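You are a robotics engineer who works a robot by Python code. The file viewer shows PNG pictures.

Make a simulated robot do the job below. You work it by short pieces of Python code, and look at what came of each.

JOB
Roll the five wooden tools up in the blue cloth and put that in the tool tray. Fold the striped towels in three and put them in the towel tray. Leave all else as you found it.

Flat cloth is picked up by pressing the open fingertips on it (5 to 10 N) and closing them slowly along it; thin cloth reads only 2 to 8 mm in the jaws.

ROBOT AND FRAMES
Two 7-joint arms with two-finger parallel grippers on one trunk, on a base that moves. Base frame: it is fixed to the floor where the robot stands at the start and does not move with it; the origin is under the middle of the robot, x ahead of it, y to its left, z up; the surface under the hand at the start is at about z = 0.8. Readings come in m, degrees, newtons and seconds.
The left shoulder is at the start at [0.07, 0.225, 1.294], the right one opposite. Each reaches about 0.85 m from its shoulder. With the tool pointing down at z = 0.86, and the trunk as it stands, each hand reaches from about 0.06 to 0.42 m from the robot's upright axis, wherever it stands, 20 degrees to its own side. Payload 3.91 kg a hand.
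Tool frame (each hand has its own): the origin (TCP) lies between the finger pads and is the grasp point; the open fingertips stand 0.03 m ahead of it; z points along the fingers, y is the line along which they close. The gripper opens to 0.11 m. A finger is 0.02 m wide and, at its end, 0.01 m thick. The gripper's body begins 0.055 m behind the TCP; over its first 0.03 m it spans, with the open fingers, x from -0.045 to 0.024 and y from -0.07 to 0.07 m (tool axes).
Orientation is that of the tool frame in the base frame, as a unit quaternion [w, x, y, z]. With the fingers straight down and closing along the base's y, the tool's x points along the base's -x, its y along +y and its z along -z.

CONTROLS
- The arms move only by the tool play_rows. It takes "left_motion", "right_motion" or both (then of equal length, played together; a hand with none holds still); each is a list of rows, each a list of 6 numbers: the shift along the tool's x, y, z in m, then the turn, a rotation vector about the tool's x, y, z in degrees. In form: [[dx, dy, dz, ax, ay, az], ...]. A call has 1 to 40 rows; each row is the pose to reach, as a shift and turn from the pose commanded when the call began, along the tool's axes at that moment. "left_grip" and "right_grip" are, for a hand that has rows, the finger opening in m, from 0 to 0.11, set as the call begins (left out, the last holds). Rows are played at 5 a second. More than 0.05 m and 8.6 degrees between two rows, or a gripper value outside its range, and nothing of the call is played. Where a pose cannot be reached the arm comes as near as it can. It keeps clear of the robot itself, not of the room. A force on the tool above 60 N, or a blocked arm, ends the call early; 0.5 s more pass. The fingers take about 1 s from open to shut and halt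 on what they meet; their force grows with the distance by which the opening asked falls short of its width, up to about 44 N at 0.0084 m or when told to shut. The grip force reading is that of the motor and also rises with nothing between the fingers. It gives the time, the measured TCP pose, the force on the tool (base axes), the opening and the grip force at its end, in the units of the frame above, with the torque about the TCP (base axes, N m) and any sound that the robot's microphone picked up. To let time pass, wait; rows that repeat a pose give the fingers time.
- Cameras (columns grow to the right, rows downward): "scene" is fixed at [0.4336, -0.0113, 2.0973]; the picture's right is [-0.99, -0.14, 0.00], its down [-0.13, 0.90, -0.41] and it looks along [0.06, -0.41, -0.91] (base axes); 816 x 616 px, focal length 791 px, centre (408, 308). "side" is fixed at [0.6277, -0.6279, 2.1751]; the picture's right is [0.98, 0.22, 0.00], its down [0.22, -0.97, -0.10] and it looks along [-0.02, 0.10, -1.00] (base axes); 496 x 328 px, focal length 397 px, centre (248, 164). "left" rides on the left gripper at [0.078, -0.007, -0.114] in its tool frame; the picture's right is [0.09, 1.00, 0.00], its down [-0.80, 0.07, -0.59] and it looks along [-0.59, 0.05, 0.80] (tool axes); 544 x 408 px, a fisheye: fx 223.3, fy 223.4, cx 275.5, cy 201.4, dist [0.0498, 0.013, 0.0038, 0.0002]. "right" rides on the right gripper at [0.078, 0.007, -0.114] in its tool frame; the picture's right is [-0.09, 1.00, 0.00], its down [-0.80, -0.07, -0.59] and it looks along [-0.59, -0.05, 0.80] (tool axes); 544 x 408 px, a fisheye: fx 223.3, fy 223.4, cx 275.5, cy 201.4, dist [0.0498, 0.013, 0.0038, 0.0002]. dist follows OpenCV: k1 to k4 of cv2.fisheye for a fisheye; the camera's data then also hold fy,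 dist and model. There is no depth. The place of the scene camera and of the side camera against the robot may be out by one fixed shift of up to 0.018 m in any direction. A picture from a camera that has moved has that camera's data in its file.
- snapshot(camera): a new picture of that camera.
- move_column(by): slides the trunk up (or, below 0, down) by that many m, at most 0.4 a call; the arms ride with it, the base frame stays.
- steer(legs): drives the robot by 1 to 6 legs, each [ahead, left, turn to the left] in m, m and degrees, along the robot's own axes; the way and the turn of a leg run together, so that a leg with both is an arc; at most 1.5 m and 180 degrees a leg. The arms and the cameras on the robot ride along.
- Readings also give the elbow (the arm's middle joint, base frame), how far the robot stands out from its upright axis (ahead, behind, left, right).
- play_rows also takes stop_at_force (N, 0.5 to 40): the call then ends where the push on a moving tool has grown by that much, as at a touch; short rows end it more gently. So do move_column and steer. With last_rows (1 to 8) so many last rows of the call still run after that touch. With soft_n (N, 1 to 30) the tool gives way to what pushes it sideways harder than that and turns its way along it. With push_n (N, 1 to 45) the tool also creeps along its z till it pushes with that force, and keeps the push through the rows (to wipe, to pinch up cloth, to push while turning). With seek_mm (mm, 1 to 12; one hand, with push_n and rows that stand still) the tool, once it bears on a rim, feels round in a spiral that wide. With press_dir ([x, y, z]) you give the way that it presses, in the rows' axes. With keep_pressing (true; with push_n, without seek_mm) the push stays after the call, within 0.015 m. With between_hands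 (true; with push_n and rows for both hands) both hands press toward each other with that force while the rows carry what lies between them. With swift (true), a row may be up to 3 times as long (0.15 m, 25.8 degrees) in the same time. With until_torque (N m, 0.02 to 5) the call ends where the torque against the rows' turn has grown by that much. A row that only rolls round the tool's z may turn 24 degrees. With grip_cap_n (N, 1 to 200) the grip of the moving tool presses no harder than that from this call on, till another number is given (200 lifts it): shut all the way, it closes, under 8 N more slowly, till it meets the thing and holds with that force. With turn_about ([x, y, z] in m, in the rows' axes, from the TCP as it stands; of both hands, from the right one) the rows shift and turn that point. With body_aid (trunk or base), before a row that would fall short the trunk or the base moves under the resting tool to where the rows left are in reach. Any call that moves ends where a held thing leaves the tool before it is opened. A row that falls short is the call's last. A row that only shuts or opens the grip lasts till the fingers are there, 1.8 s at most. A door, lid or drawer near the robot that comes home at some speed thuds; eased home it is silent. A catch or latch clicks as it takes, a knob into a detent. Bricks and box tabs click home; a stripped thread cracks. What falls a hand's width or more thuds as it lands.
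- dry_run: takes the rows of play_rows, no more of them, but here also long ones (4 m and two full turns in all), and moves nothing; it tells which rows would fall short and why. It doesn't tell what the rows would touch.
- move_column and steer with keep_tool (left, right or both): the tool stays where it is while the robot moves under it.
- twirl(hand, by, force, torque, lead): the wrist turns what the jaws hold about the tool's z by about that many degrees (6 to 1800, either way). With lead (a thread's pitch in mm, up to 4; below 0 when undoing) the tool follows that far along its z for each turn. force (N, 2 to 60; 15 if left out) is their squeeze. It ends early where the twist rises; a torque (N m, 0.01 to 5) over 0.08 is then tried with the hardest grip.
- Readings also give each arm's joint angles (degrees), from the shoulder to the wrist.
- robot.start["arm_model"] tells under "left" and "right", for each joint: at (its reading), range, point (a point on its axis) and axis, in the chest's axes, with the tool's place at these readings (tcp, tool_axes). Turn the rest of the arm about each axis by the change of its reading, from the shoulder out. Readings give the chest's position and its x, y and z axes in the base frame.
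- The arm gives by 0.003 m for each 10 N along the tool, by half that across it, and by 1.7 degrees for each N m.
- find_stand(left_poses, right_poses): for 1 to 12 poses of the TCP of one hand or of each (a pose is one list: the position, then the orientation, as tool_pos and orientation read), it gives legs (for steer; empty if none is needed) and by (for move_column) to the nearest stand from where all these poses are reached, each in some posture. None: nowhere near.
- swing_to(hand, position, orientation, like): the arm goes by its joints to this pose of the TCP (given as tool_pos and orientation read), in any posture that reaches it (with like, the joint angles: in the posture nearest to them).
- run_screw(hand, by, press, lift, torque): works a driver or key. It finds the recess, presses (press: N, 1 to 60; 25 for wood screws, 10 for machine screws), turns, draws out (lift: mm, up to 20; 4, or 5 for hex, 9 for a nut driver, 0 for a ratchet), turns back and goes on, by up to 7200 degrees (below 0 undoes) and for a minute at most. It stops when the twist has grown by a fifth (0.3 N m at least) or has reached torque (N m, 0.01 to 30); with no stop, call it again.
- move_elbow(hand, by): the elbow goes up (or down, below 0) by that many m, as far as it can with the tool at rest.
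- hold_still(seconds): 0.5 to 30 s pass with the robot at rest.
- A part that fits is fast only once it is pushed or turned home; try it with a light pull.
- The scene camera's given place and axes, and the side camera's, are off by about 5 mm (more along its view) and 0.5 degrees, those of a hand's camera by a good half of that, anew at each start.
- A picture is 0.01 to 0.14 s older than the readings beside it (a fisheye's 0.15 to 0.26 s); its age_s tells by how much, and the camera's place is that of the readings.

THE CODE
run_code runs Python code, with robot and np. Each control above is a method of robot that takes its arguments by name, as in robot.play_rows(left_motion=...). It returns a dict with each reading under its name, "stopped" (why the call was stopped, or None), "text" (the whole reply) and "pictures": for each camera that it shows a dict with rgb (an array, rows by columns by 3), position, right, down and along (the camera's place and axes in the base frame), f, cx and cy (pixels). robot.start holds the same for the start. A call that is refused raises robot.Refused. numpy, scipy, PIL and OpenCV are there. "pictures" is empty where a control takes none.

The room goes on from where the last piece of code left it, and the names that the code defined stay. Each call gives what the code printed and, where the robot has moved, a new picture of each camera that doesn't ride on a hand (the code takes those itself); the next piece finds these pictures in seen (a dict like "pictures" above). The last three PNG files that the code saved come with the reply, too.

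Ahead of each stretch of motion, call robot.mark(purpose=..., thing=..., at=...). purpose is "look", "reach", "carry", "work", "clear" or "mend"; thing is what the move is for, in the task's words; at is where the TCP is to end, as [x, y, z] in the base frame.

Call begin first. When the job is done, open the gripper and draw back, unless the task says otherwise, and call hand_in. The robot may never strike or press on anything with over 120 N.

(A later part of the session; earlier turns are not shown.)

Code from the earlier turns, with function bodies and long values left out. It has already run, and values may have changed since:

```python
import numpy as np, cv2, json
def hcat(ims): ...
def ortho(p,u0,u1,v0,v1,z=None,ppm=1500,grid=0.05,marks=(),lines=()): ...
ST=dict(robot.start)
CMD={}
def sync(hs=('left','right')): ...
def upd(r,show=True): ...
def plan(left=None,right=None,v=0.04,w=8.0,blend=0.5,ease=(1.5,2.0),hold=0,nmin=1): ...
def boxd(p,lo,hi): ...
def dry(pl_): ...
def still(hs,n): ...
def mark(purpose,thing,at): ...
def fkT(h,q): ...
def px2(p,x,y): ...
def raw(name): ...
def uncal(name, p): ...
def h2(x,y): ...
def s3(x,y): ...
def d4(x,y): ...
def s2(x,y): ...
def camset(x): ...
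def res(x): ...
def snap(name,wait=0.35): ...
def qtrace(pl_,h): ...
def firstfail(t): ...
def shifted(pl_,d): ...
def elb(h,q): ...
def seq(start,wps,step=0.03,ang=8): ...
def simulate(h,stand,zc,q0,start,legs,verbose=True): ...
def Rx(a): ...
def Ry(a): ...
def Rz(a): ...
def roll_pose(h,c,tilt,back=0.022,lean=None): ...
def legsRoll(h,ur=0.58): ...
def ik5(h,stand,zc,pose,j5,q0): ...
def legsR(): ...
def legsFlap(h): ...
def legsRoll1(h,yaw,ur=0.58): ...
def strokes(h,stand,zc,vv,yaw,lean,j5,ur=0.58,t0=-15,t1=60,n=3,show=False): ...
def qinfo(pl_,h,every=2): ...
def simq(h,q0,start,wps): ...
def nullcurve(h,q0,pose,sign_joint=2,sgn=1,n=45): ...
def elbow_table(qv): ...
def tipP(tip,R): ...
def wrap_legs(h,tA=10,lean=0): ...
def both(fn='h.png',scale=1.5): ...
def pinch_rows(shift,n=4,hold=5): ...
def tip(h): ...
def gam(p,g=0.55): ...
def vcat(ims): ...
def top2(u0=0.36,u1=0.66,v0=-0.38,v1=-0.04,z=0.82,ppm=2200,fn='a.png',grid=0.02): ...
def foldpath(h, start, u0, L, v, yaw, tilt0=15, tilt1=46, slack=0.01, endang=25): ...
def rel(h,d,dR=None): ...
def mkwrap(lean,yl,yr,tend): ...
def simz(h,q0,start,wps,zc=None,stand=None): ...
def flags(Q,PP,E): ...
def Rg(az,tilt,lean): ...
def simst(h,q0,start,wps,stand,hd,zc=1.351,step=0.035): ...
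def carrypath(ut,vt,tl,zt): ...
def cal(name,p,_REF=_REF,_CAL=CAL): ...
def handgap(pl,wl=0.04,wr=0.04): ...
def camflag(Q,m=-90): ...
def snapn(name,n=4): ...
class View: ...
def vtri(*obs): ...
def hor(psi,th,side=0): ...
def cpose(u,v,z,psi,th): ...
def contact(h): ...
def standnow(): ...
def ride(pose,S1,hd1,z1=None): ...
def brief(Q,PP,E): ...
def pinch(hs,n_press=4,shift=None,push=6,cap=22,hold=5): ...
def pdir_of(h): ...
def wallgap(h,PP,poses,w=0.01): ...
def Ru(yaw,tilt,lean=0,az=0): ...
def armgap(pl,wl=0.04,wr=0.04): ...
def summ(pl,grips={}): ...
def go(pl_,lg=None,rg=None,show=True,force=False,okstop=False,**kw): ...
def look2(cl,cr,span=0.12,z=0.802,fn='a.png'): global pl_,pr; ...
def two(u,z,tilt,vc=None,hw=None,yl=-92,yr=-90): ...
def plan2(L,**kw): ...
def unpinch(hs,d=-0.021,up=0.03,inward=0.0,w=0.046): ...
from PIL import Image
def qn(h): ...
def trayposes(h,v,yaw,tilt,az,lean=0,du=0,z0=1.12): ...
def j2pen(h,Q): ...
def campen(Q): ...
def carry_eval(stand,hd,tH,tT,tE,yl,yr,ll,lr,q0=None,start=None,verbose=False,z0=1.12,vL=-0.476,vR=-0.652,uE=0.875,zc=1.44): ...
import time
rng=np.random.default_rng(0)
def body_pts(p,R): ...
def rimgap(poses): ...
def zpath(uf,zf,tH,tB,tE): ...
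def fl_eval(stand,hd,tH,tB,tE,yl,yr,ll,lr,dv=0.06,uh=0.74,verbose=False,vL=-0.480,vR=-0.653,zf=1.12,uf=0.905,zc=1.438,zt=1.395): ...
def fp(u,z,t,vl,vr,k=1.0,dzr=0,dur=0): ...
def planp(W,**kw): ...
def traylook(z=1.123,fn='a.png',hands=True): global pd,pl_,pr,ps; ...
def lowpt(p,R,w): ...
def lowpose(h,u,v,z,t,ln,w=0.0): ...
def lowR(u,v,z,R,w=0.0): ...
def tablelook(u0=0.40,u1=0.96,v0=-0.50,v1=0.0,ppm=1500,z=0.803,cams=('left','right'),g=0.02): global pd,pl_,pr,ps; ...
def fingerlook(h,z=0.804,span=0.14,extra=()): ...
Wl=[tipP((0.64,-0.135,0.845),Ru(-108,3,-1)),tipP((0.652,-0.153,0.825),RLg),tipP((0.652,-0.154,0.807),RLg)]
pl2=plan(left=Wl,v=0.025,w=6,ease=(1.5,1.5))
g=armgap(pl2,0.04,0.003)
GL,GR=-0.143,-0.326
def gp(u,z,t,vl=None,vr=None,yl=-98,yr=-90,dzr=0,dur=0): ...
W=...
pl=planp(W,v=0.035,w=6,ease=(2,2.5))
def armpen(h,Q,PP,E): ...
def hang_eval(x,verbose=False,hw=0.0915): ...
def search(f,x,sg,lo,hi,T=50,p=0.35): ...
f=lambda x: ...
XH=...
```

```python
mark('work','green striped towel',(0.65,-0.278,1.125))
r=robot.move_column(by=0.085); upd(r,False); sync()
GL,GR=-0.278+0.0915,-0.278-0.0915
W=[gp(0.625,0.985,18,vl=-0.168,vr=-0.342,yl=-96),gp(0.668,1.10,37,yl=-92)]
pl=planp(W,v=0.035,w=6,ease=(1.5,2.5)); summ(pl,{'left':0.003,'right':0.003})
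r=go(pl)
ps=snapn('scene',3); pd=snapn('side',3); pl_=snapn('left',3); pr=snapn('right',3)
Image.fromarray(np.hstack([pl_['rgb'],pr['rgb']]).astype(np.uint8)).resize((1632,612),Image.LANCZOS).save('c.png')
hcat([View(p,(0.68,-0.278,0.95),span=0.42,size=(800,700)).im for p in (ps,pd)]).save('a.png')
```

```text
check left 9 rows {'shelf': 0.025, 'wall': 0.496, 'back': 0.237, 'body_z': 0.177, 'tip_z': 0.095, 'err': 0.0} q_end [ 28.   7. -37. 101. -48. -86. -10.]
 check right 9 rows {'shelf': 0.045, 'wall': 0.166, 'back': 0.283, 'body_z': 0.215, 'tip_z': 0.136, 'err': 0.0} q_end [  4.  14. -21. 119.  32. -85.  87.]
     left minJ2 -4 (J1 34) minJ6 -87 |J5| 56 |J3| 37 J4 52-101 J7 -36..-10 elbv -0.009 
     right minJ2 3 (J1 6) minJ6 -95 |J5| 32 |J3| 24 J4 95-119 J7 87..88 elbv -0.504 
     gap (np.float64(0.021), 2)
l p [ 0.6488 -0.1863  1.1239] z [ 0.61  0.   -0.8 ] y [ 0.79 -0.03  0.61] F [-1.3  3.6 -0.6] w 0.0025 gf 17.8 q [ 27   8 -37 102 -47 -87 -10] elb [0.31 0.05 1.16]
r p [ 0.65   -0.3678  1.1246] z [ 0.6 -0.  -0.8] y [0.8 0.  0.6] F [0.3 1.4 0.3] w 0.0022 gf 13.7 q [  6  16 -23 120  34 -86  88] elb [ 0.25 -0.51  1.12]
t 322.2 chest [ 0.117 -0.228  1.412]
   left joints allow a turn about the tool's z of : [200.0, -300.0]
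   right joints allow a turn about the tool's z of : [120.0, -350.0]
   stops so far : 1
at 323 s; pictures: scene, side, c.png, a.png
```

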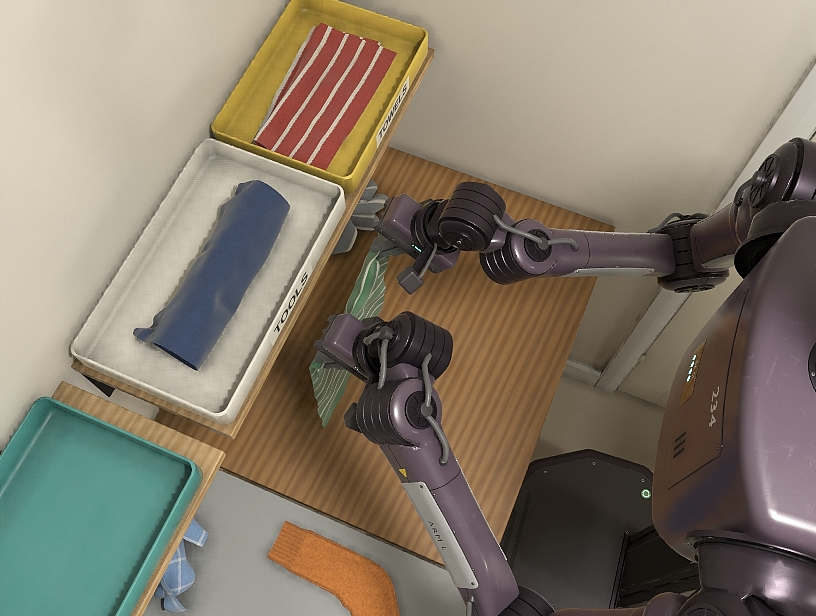

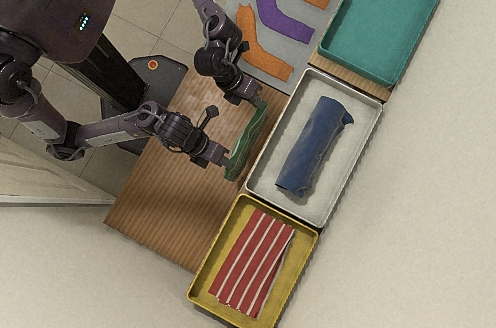

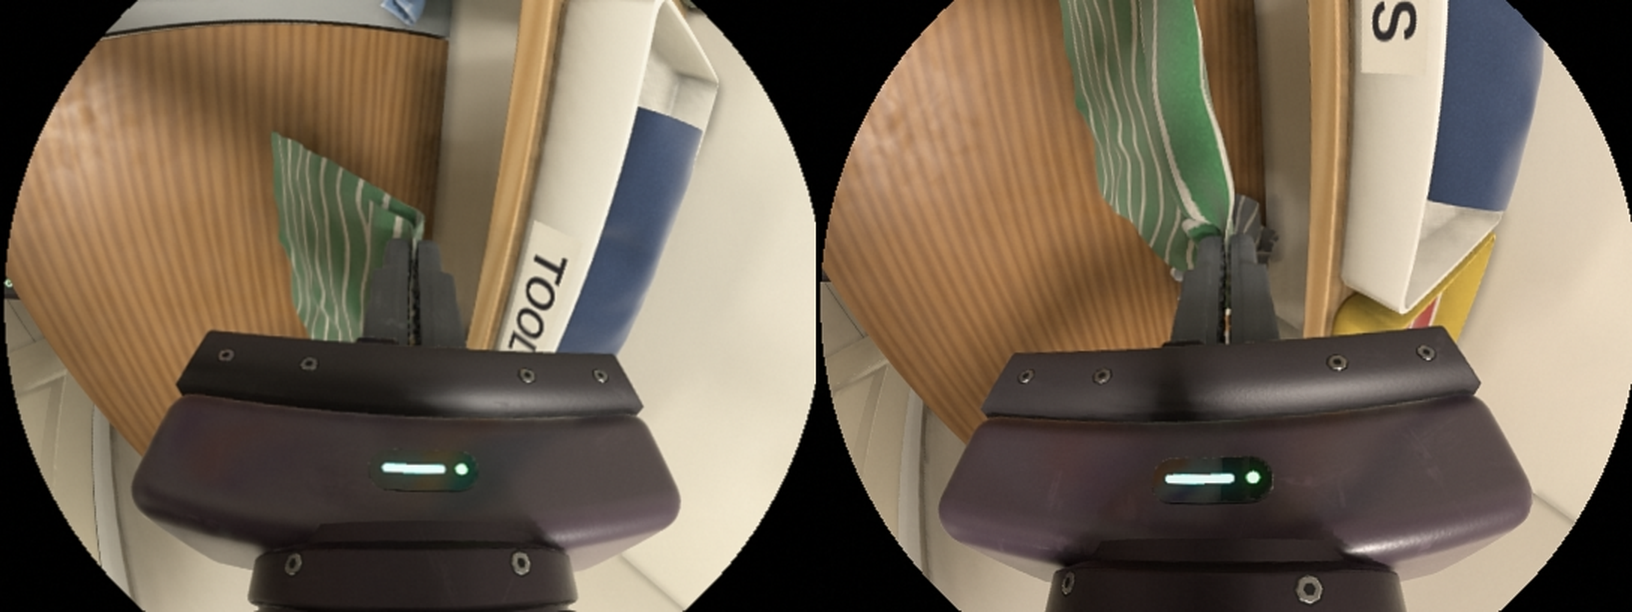

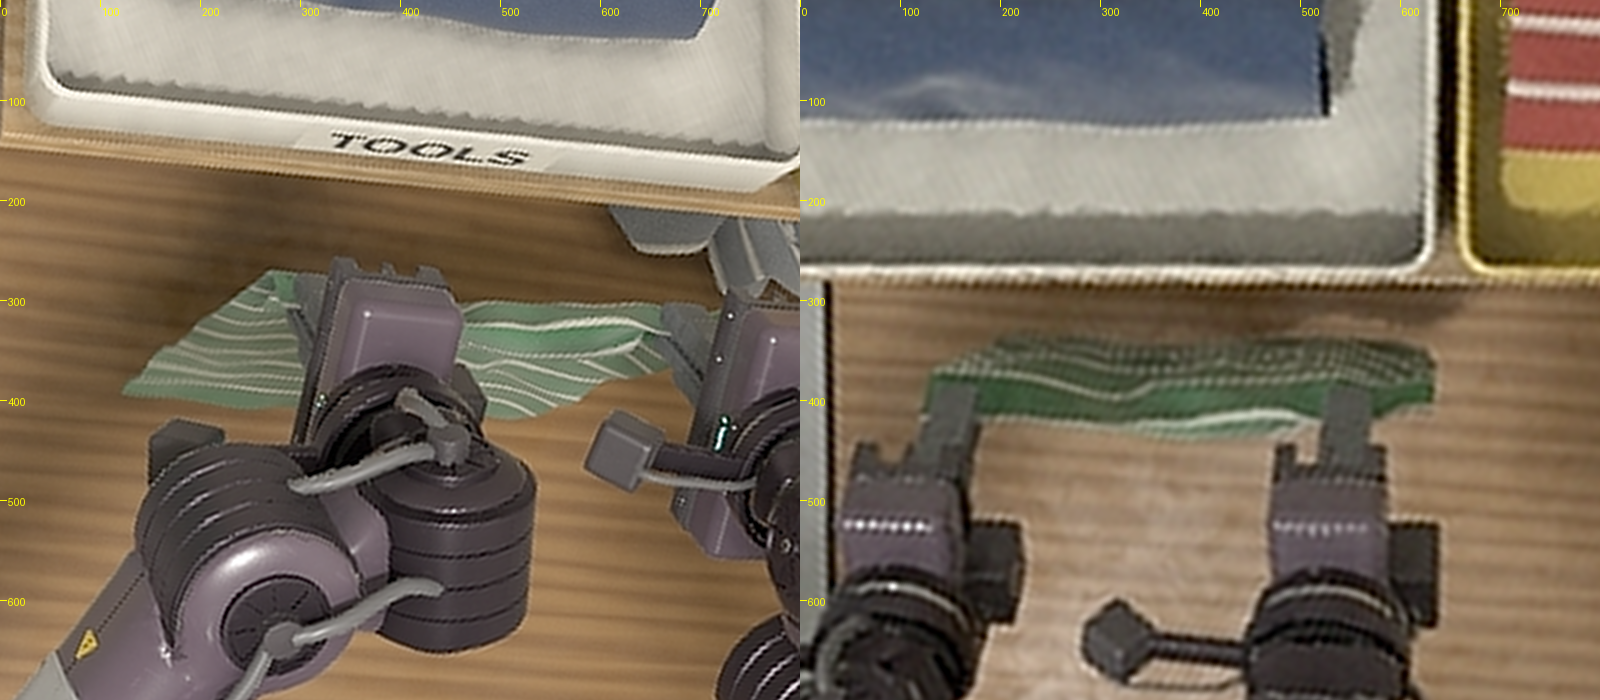

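```python
mark('work','green striped towel',(0.48,-0.278,0.855))
W=[gp(0.684,1.076,36,yl=-92),gp(0.655,1.046,33,yl=-92),gp(0.56,0.958,19,yl=-92),gp(0.455,0.862,2,yl=-94),gp(0.482,0.828,-2,yl=-94)]
pl=planp(W,v=0.028,w=6,ease=(1.5,2),blend=0.25); summ(pl,{'left':0.003,'right':0.003})
r=go(pl)
tablelook(0.38,0.78,-0.46,-0.10,2100)
```

```text
check left 15 rows {'shelf': 0.037, 'wall': 0.494, 'back': 0.275, 'body_z': 0.11, 'tip_z': 0.028, 'err': 0.0} q_end [  9.   2. -33.  76. -51. -81. -16.]
 check right 15 rows {'shelf': 0.037, 'wall': 0.177, 'back': 0.275, 'body_z': 0.11, 'tip_z': 0.028, 'err': 0.0} q_end [-14.  -1. -12.  95.  28. -83.  79.]
     left minJ2 2 (J1 9) minJ6 -86 |J5| 53 |J3| 41 J4 76-98 J7 -16..-9 elbv 0.010 
     right minJ2 -1 (J1 -14) minJ6 -83 |J5| 33 |J3| 20 J4 95-116 J7 79..85 elbv -0.493 
     gap (np.float64(0.035), 14)
l p [ 0.4833 -0.187   0.8581] z [-0.03 -0.   -1.  ] y [ 1.   -0.06 -0.03] F [-1.1  1.6  1.6] w 0.0025 gf 17.3 q [  8   2 -33  77 -50 -81 -17] elb [0.22 0.01 1.12]
r p [ 0.4832 -0.37    0.859 ] z [-0.03 -0.   -1.  ] y [ 1.   -0.   -0.03] F [ 1.1  0.9 -0.4] w 0.0022 gf 14.5 q [-14   0 -14  96  30 -84  78] elb [ 0.15 -0.44  1.12]
t 326.9 chest [ 0.116 -0.228  1.413]
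   left joints allow a turn about the tool's z of : [250.0, -190.0]
   right joints allow a turn about the tool's z of : [80.0, -360.0]
   stops so far : 1
[ 0.482  -0.1865  0.828 ] [ 0.482  -0.3695  0.828 ]
at 327 s; pictures: scene, side, a.png, b.png
```

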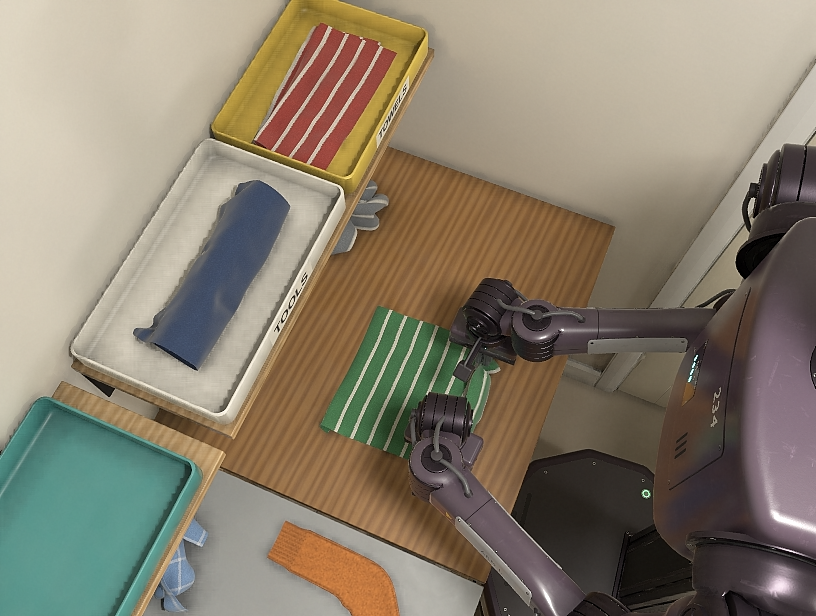

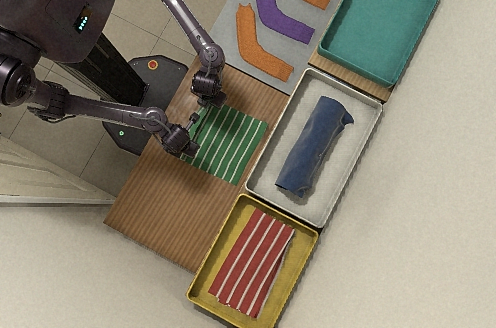

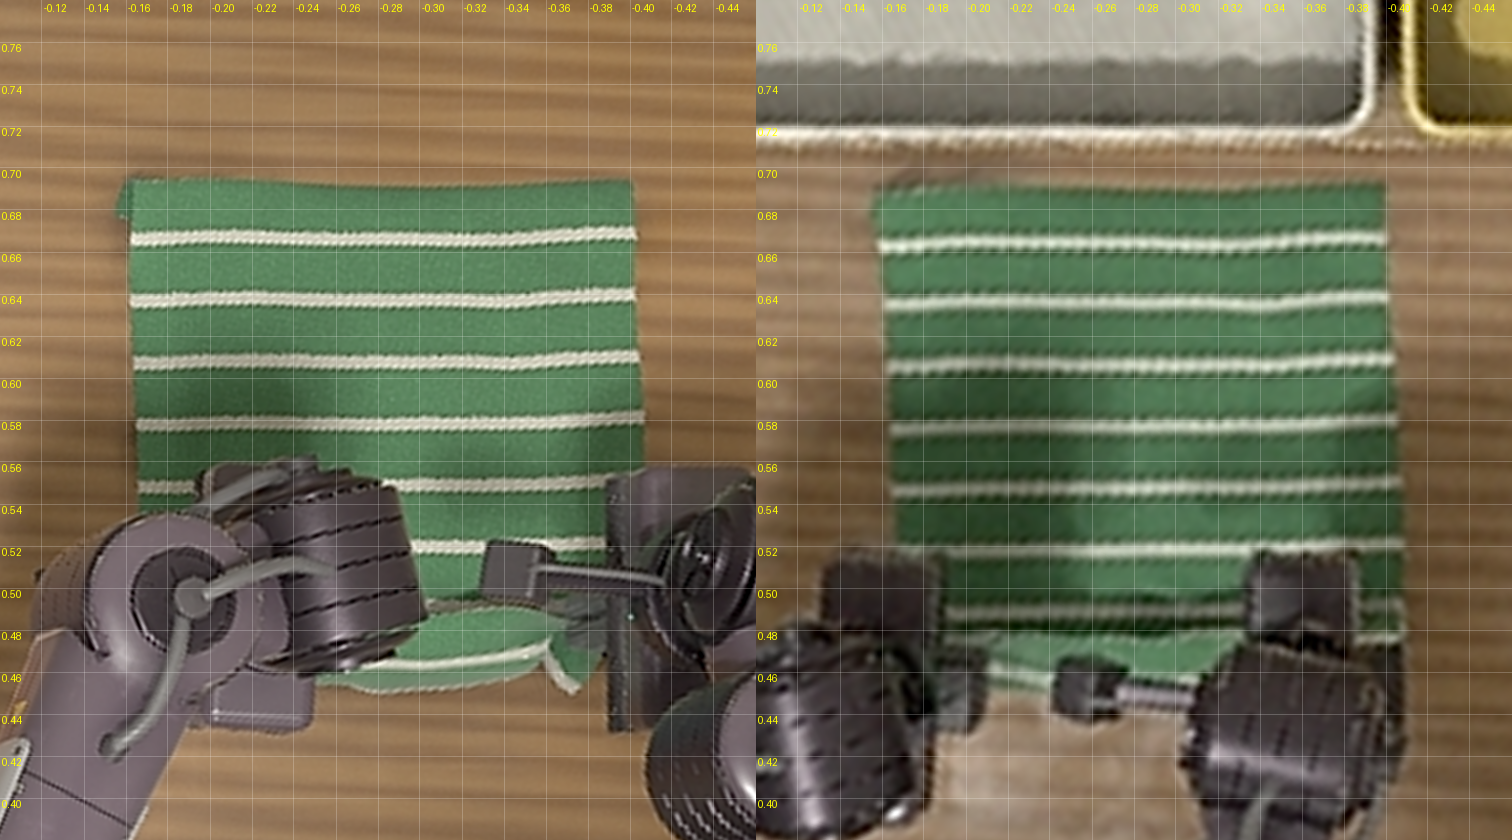

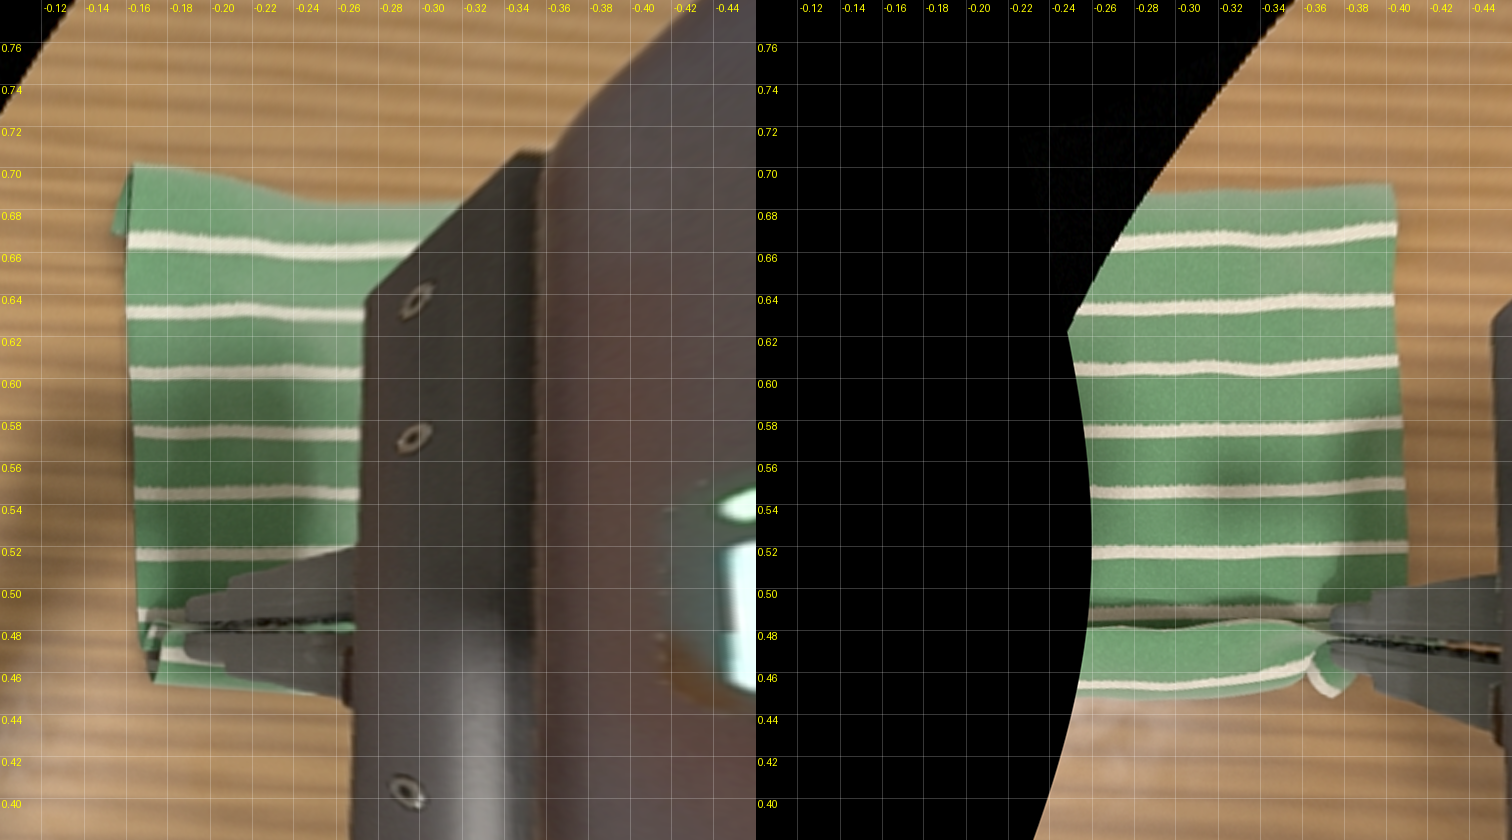

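```python
pl_=snapn('left',8); pr=snapn('right',8); ps=snapn('scene',8)
hcat([View(pl_,(0.68,-0.18,0.805),span=0.09,size=(800,600),up=(0,0,1),g=0.8).im,View(ps,(0.68,-0.18,0.805),span=0.09,size=(800,600),up=(0,0,1),g=0.8).im]).save('a.png')
hcat([View(pr,(0.68,-0.385,0.805),span=0.09,size=(800,600),up=(0,0,1),g=0.8).im,View(ps,(0.68,-0.385,0.805),span=0.09,size=(800,600),up=(0,0,1),g=0.8).im]).save('b.png')
hcat([View(pl_,(0.475,-0.175,0.815),span=0.08,size=(800,700),up=(0,0,1),g=0.7).im,View(pr,(0.475,-0.33,0.815),span=0.12,size=(800,700),up=(0,0,1),g=0.7).im]).save('c.png')
```

```text
at 330 s; pictures: a.png, b.png, c.png
```

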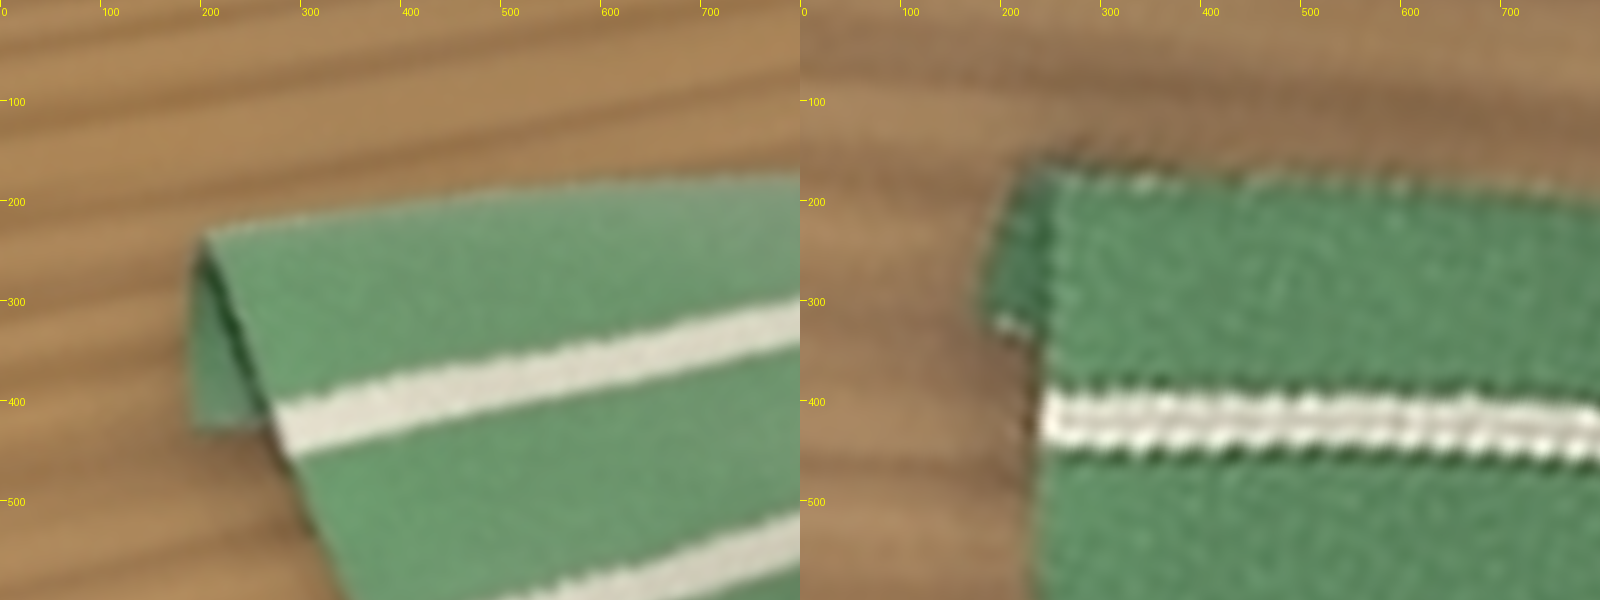

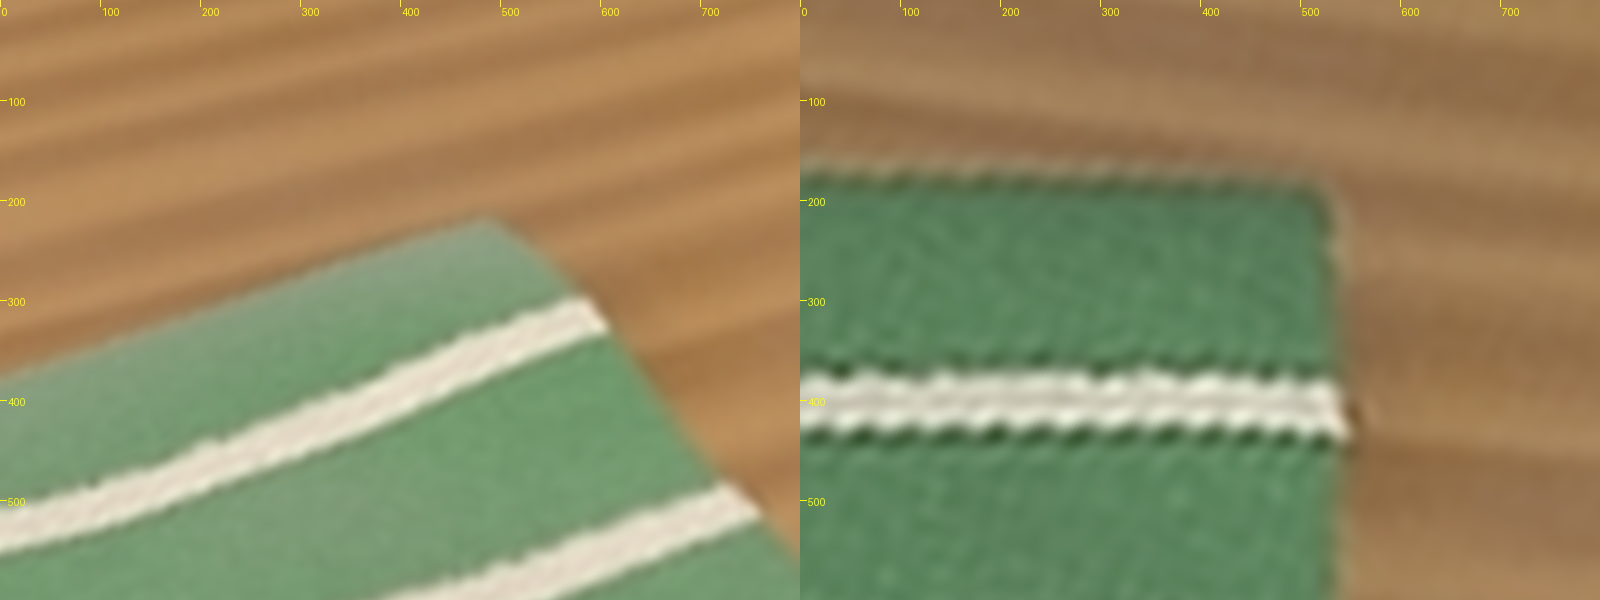

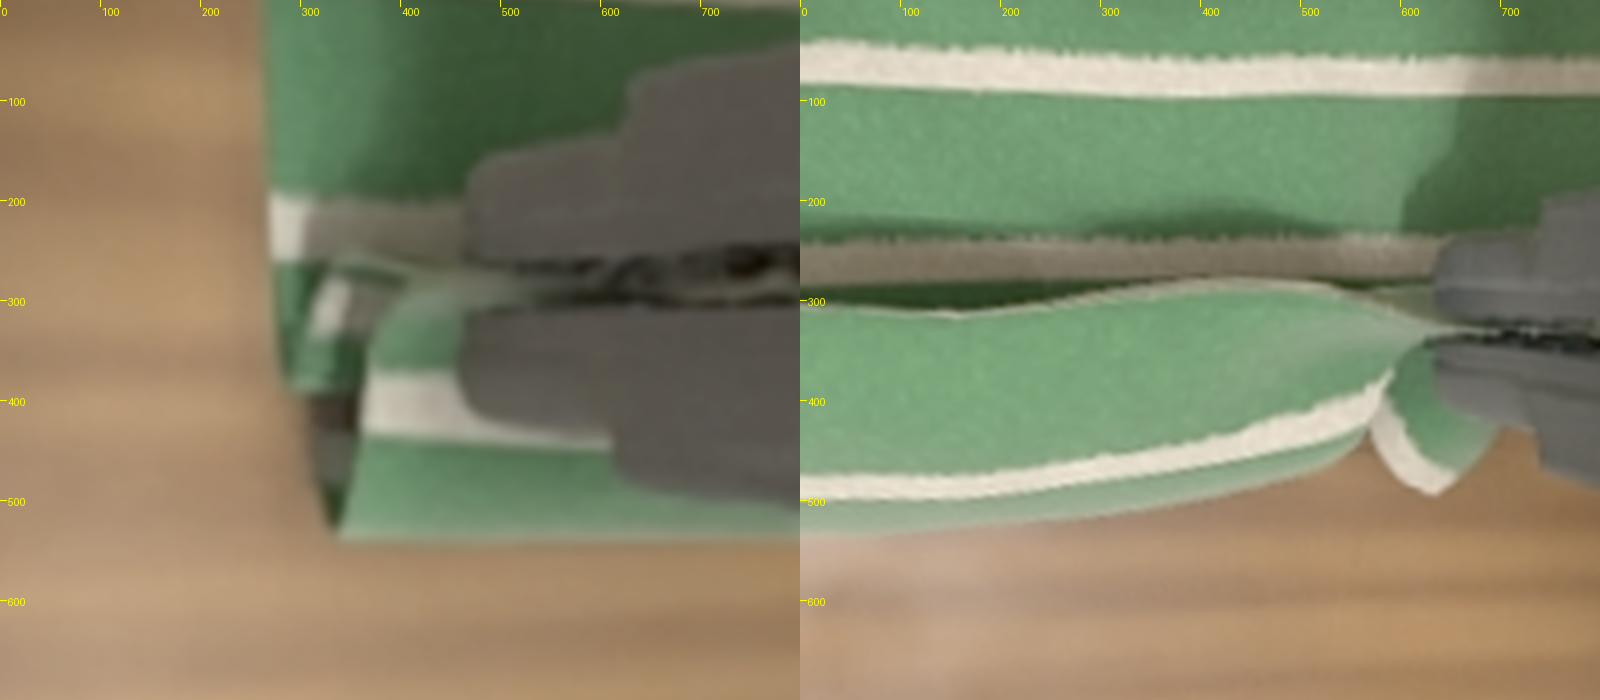

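```python
mark('reach','green striped towel',(0.609,-0.283,0.85))
pre={h:[(CMD[h][0]+[0,0,z],CMD[h][1]) for z in(0.001,0.003,0.008)] for h in('left','right')}
C0=dict(CMD)
for h in pre: CMD[h]=pre[h][-1]
GL,GR=-0.195,-0.371
W=[gp(0.486,0.862,-2,yl=-94),gp(0.59,0.856,0,yl=-92),gp(0.608,0.826,0,yl=-91,dur=0.002)]
p2=planp(W,v=0.035,ease=(1,1.8)); CMD.update(C0)
pl={h:pre[h]+p2[h] for h in pre}; summ(pl,{'left':0.04,'right':0.04})
r=go(pl,lg=0.040,rg=0.040,show=False)
hcat([fingerlook('left',span=0.16),fingerlook('right',span=0.16)]).save('b.png')
ps=snapn('scene',3); pd=snapn('side',3)
hcat([ortho(gam(p,0.8),0.38,0.72,-0.46,-0.10,z=0.803,ppm=2100,grid=0.02) for p in(ps,pd)]).save('a.png')
```

```text
check left 9 rows {'shelf': 0.073, 'wall': 0.486, 'back': 0.28, 'body_z': 0.111, 'tip_z': 0.026, 'err': 0.0} q_end [ 31.  -6. -35.  45. -39. -70. -25.]
 check right 9 rows {'shelf': 0.072, 'wall': 0.22, 'back': 0.278, 'body_z': 0.111, 'tip_z': 0.026, 'err': 0.0} q_end [  9.  -5.  -5.  72.  24. -80.  77.]
     left minJ2 -6 (J1 31) minJ6 -87 |J5| 54 |J3| 35 J4 45-79 J7 -25..-17 elbv -0.023 
     right minJ2 -5 (J1 9) minJ6 -89 |J5| 31 |J3| 14 J4 72-99 J7 77..79 elbv -0.450 
     gap (np.float64(0.029), 7)
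at 333 s; pictures: scene, side, b.png, a.png
```

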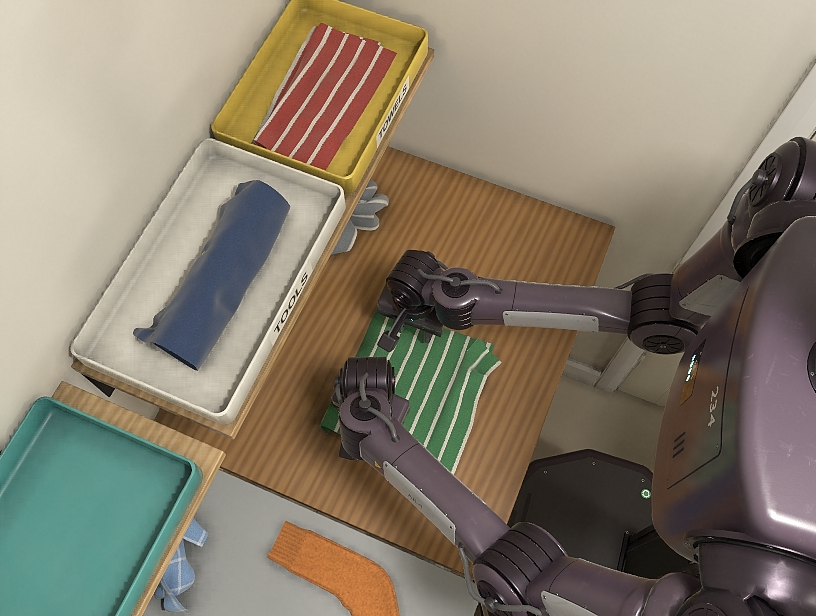

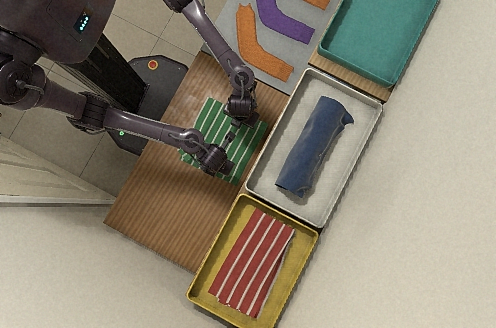

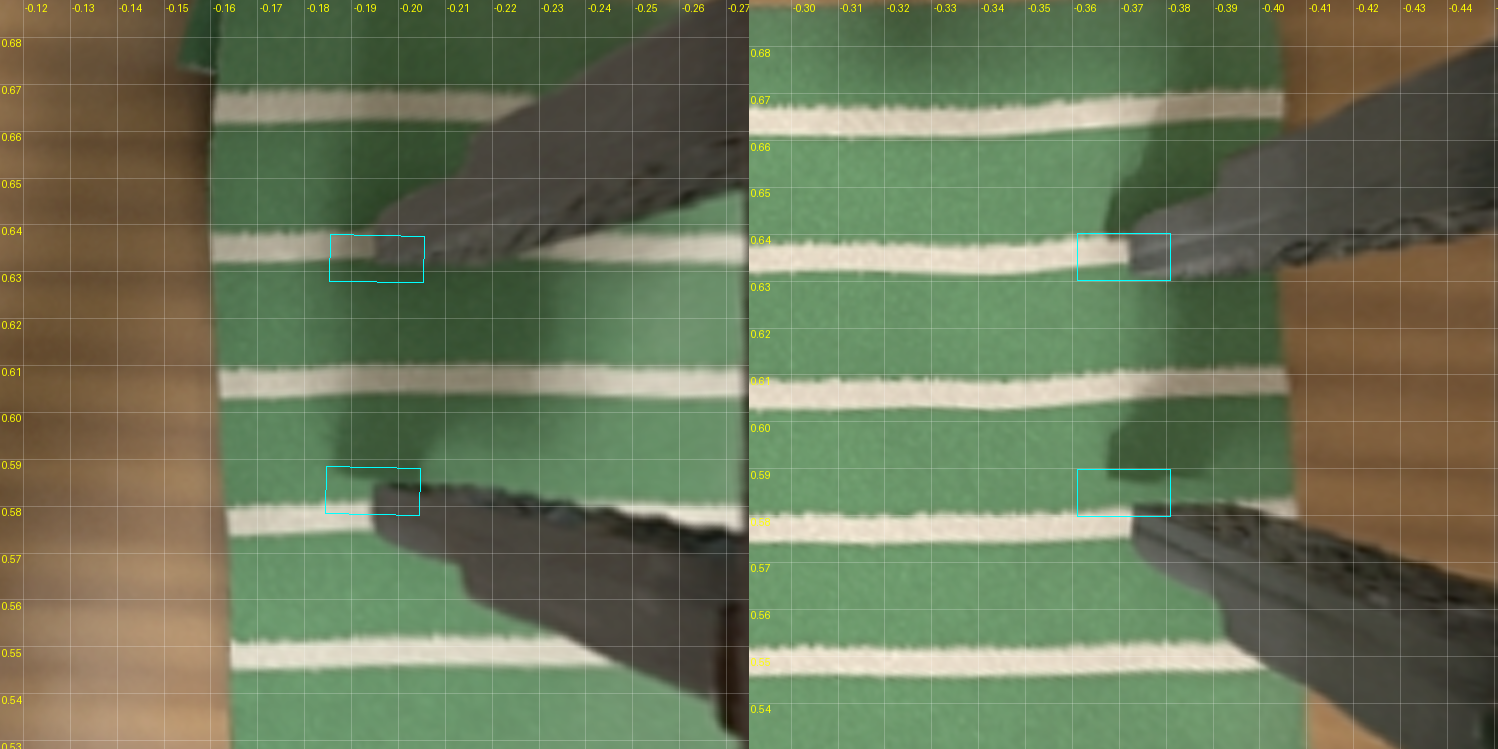

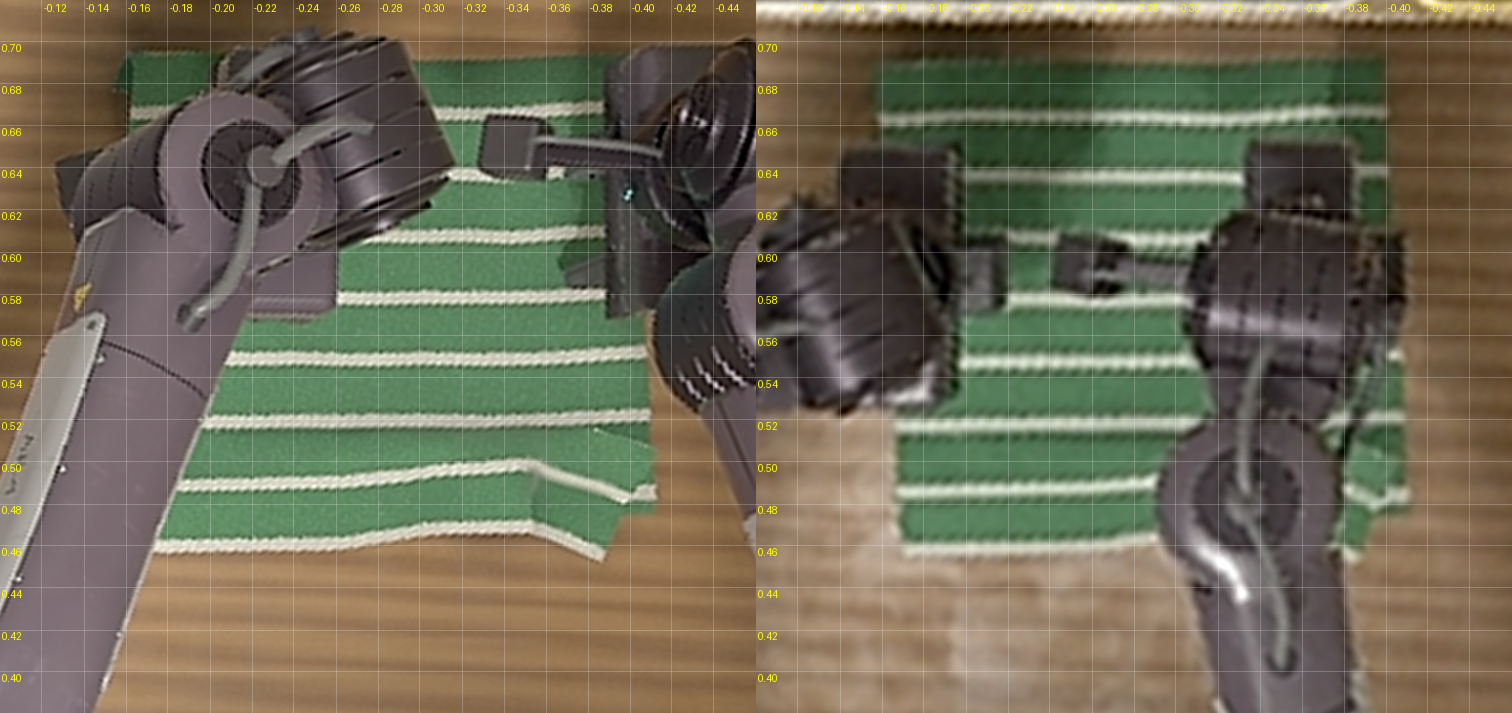

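```python
pl=planp([gp(0.607,0.806,0,yl=-91,dur=0.002,vl=-0.194,vr=-0.371)],v=0.015,ease=(0.8,1)); go(pl,show=False)
r=pinch(['left','right'],n_press=3,push=7,cap=18,hold=7)
Image.fromarray(np.hstack([snapn('left',2)['rgb'][40:300,100:450],snapn('right',2)['rgb'][40:300,100:450]]).astype(np.uint8)).resize((1750,650),Image.LANCZOS).save('c.png')
```

```text
contact {'left': array([ 0.6071, -0.184 ,  0.8019]), 'right': array([ 0.61  , -0.361 ,  0.8024])} {'left': [0.8, 0.9, 1.3], 'right': [-0.7, 1.0, 1.5]}
l p [ 0.6075 -0.1942  0.8308] z [ 0.  0. -1.] y [ 1.   -0.01  0.  ] F [-0.5 -0.4  4.9] w 0.0 gf 33.8 q [ 32  -6 -38  40 -35 -65 -28] elb [ 0.33 -0.03  1.17]
r p [ 0.6104 -0.371   0.8315] z [ 0. -0. -1.] y [1. 0. 0.] F [-1.   1.4  8.6] w 0.0 gf 33.7 q [  9  -5  -4  68  20 -76  80] elb [ 0.27 -0.41  1.12]
t 339.2 chest [ 0.116 -0.228  1.413]
   left_mean force : [-1.12, -0.17, 6.8]
   right_mean force : [-0.99, 1.11, 6.36]
   left joints allow a turn about the tool's z of : [240.0, -40.0]
   right joints allow a turn about the tool's z of : [20.0, -360.0]
   stops so far : 1
at 339 s; pictures: scene, side, c.png
```

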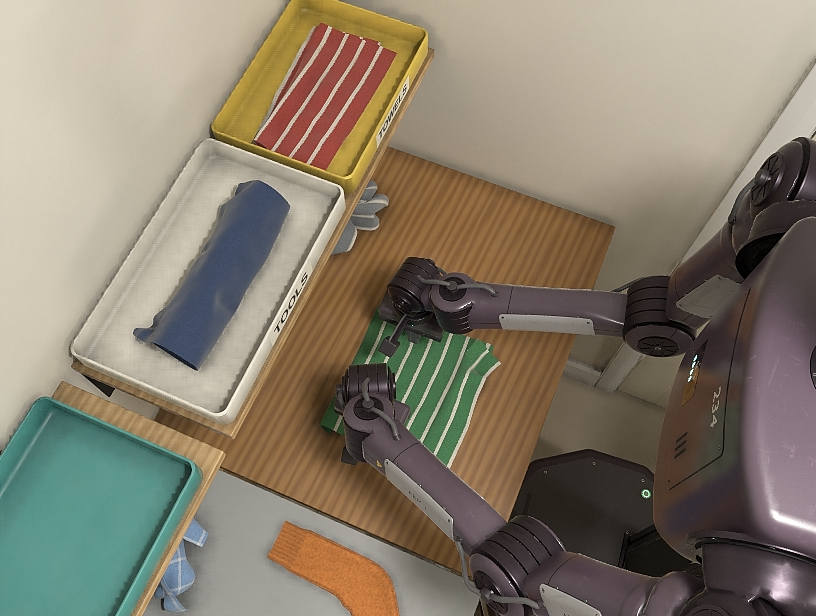

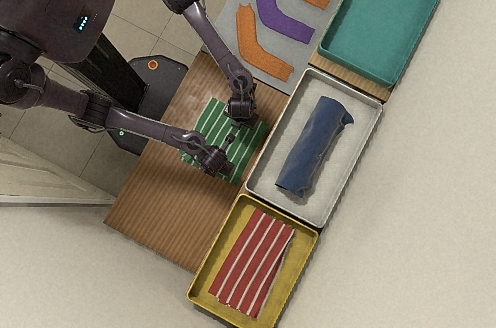

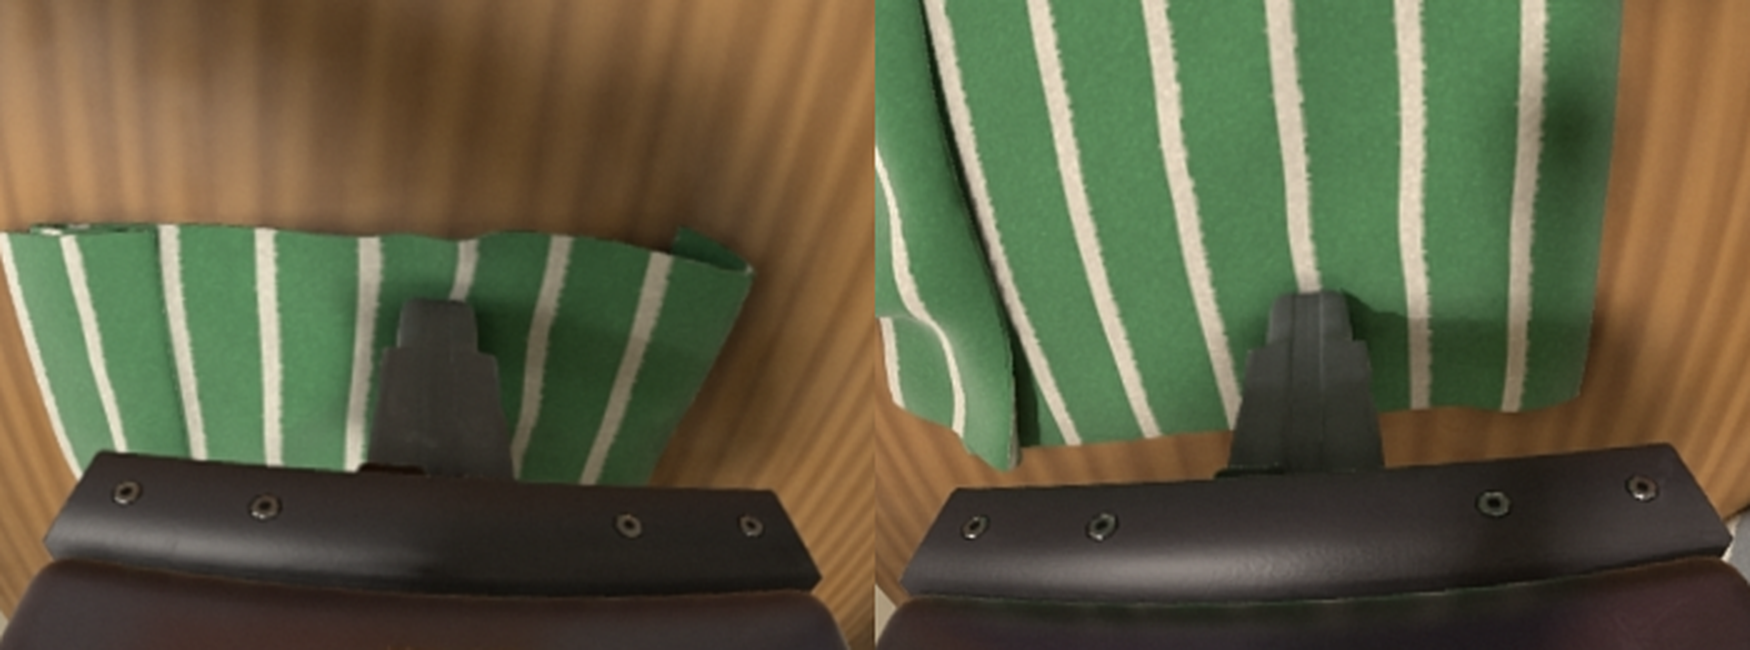

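```python
def pinch2(hs,shift=None,push=8,cap=18,hold=7,fmin=5.0):
    pdir=pdir_of(hs[0])
    for k in range(3):
        r=go(still(hs,4 if k==0 else 3),push_n=push,press_dir=pdir,show=False)
        F={h:ST[h+'_mean force'][2] if (h+'_mean force') in r else ST[h+'_ft_force'][2] for h in hs}; F2={h:ST[h+'_ft_force'][2] for h in hs}
        print('press',{h:tip(h).round(4) for h in hs},F,F2)
        if min(F2.values())>=fmin: break
    sh={h:(0,0,0) for h in hs}; sh.update(shift or {})
    kw={('lg' if h=='left' else 'rg'):0 for h in hs}
    return go(pinch_rows(sh,n=3,hold=hold-1),push_n=push,press_dir=pdir,grip_cap_n=cap,**kw)
mark('mend','green striped towel',(0.608,-0.283,0.831))
sync(); pl={h:[(CMD[h][0]+[0,0,z],CMD[h][1]) for z in(0.004,0.004,0.004,0.002,-0.0005)] for h in('left','right')}
go(pl,lg=0.042,rg=0.042,show=False)
hcat([fingerlook('left',span=0.16),fingerlook('right',span=0.16)]).save('b.png')
print({h:(tip(h),ST[h+'_ft_force'],ST[h+'_gripper_width']) for h in('left','right')})
```

```text
{'left': (array([ 0.6075, -0.1941,  0.8003]), [-1.4, 0.7, 7.2], 0.0415), 'right': (array([ 0.6105, -0.371 ,  0.801 ]), [-1.3, 0.6, 8.7], 0.0424)}
at 341 s; pictures: scene, side, b.png
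```

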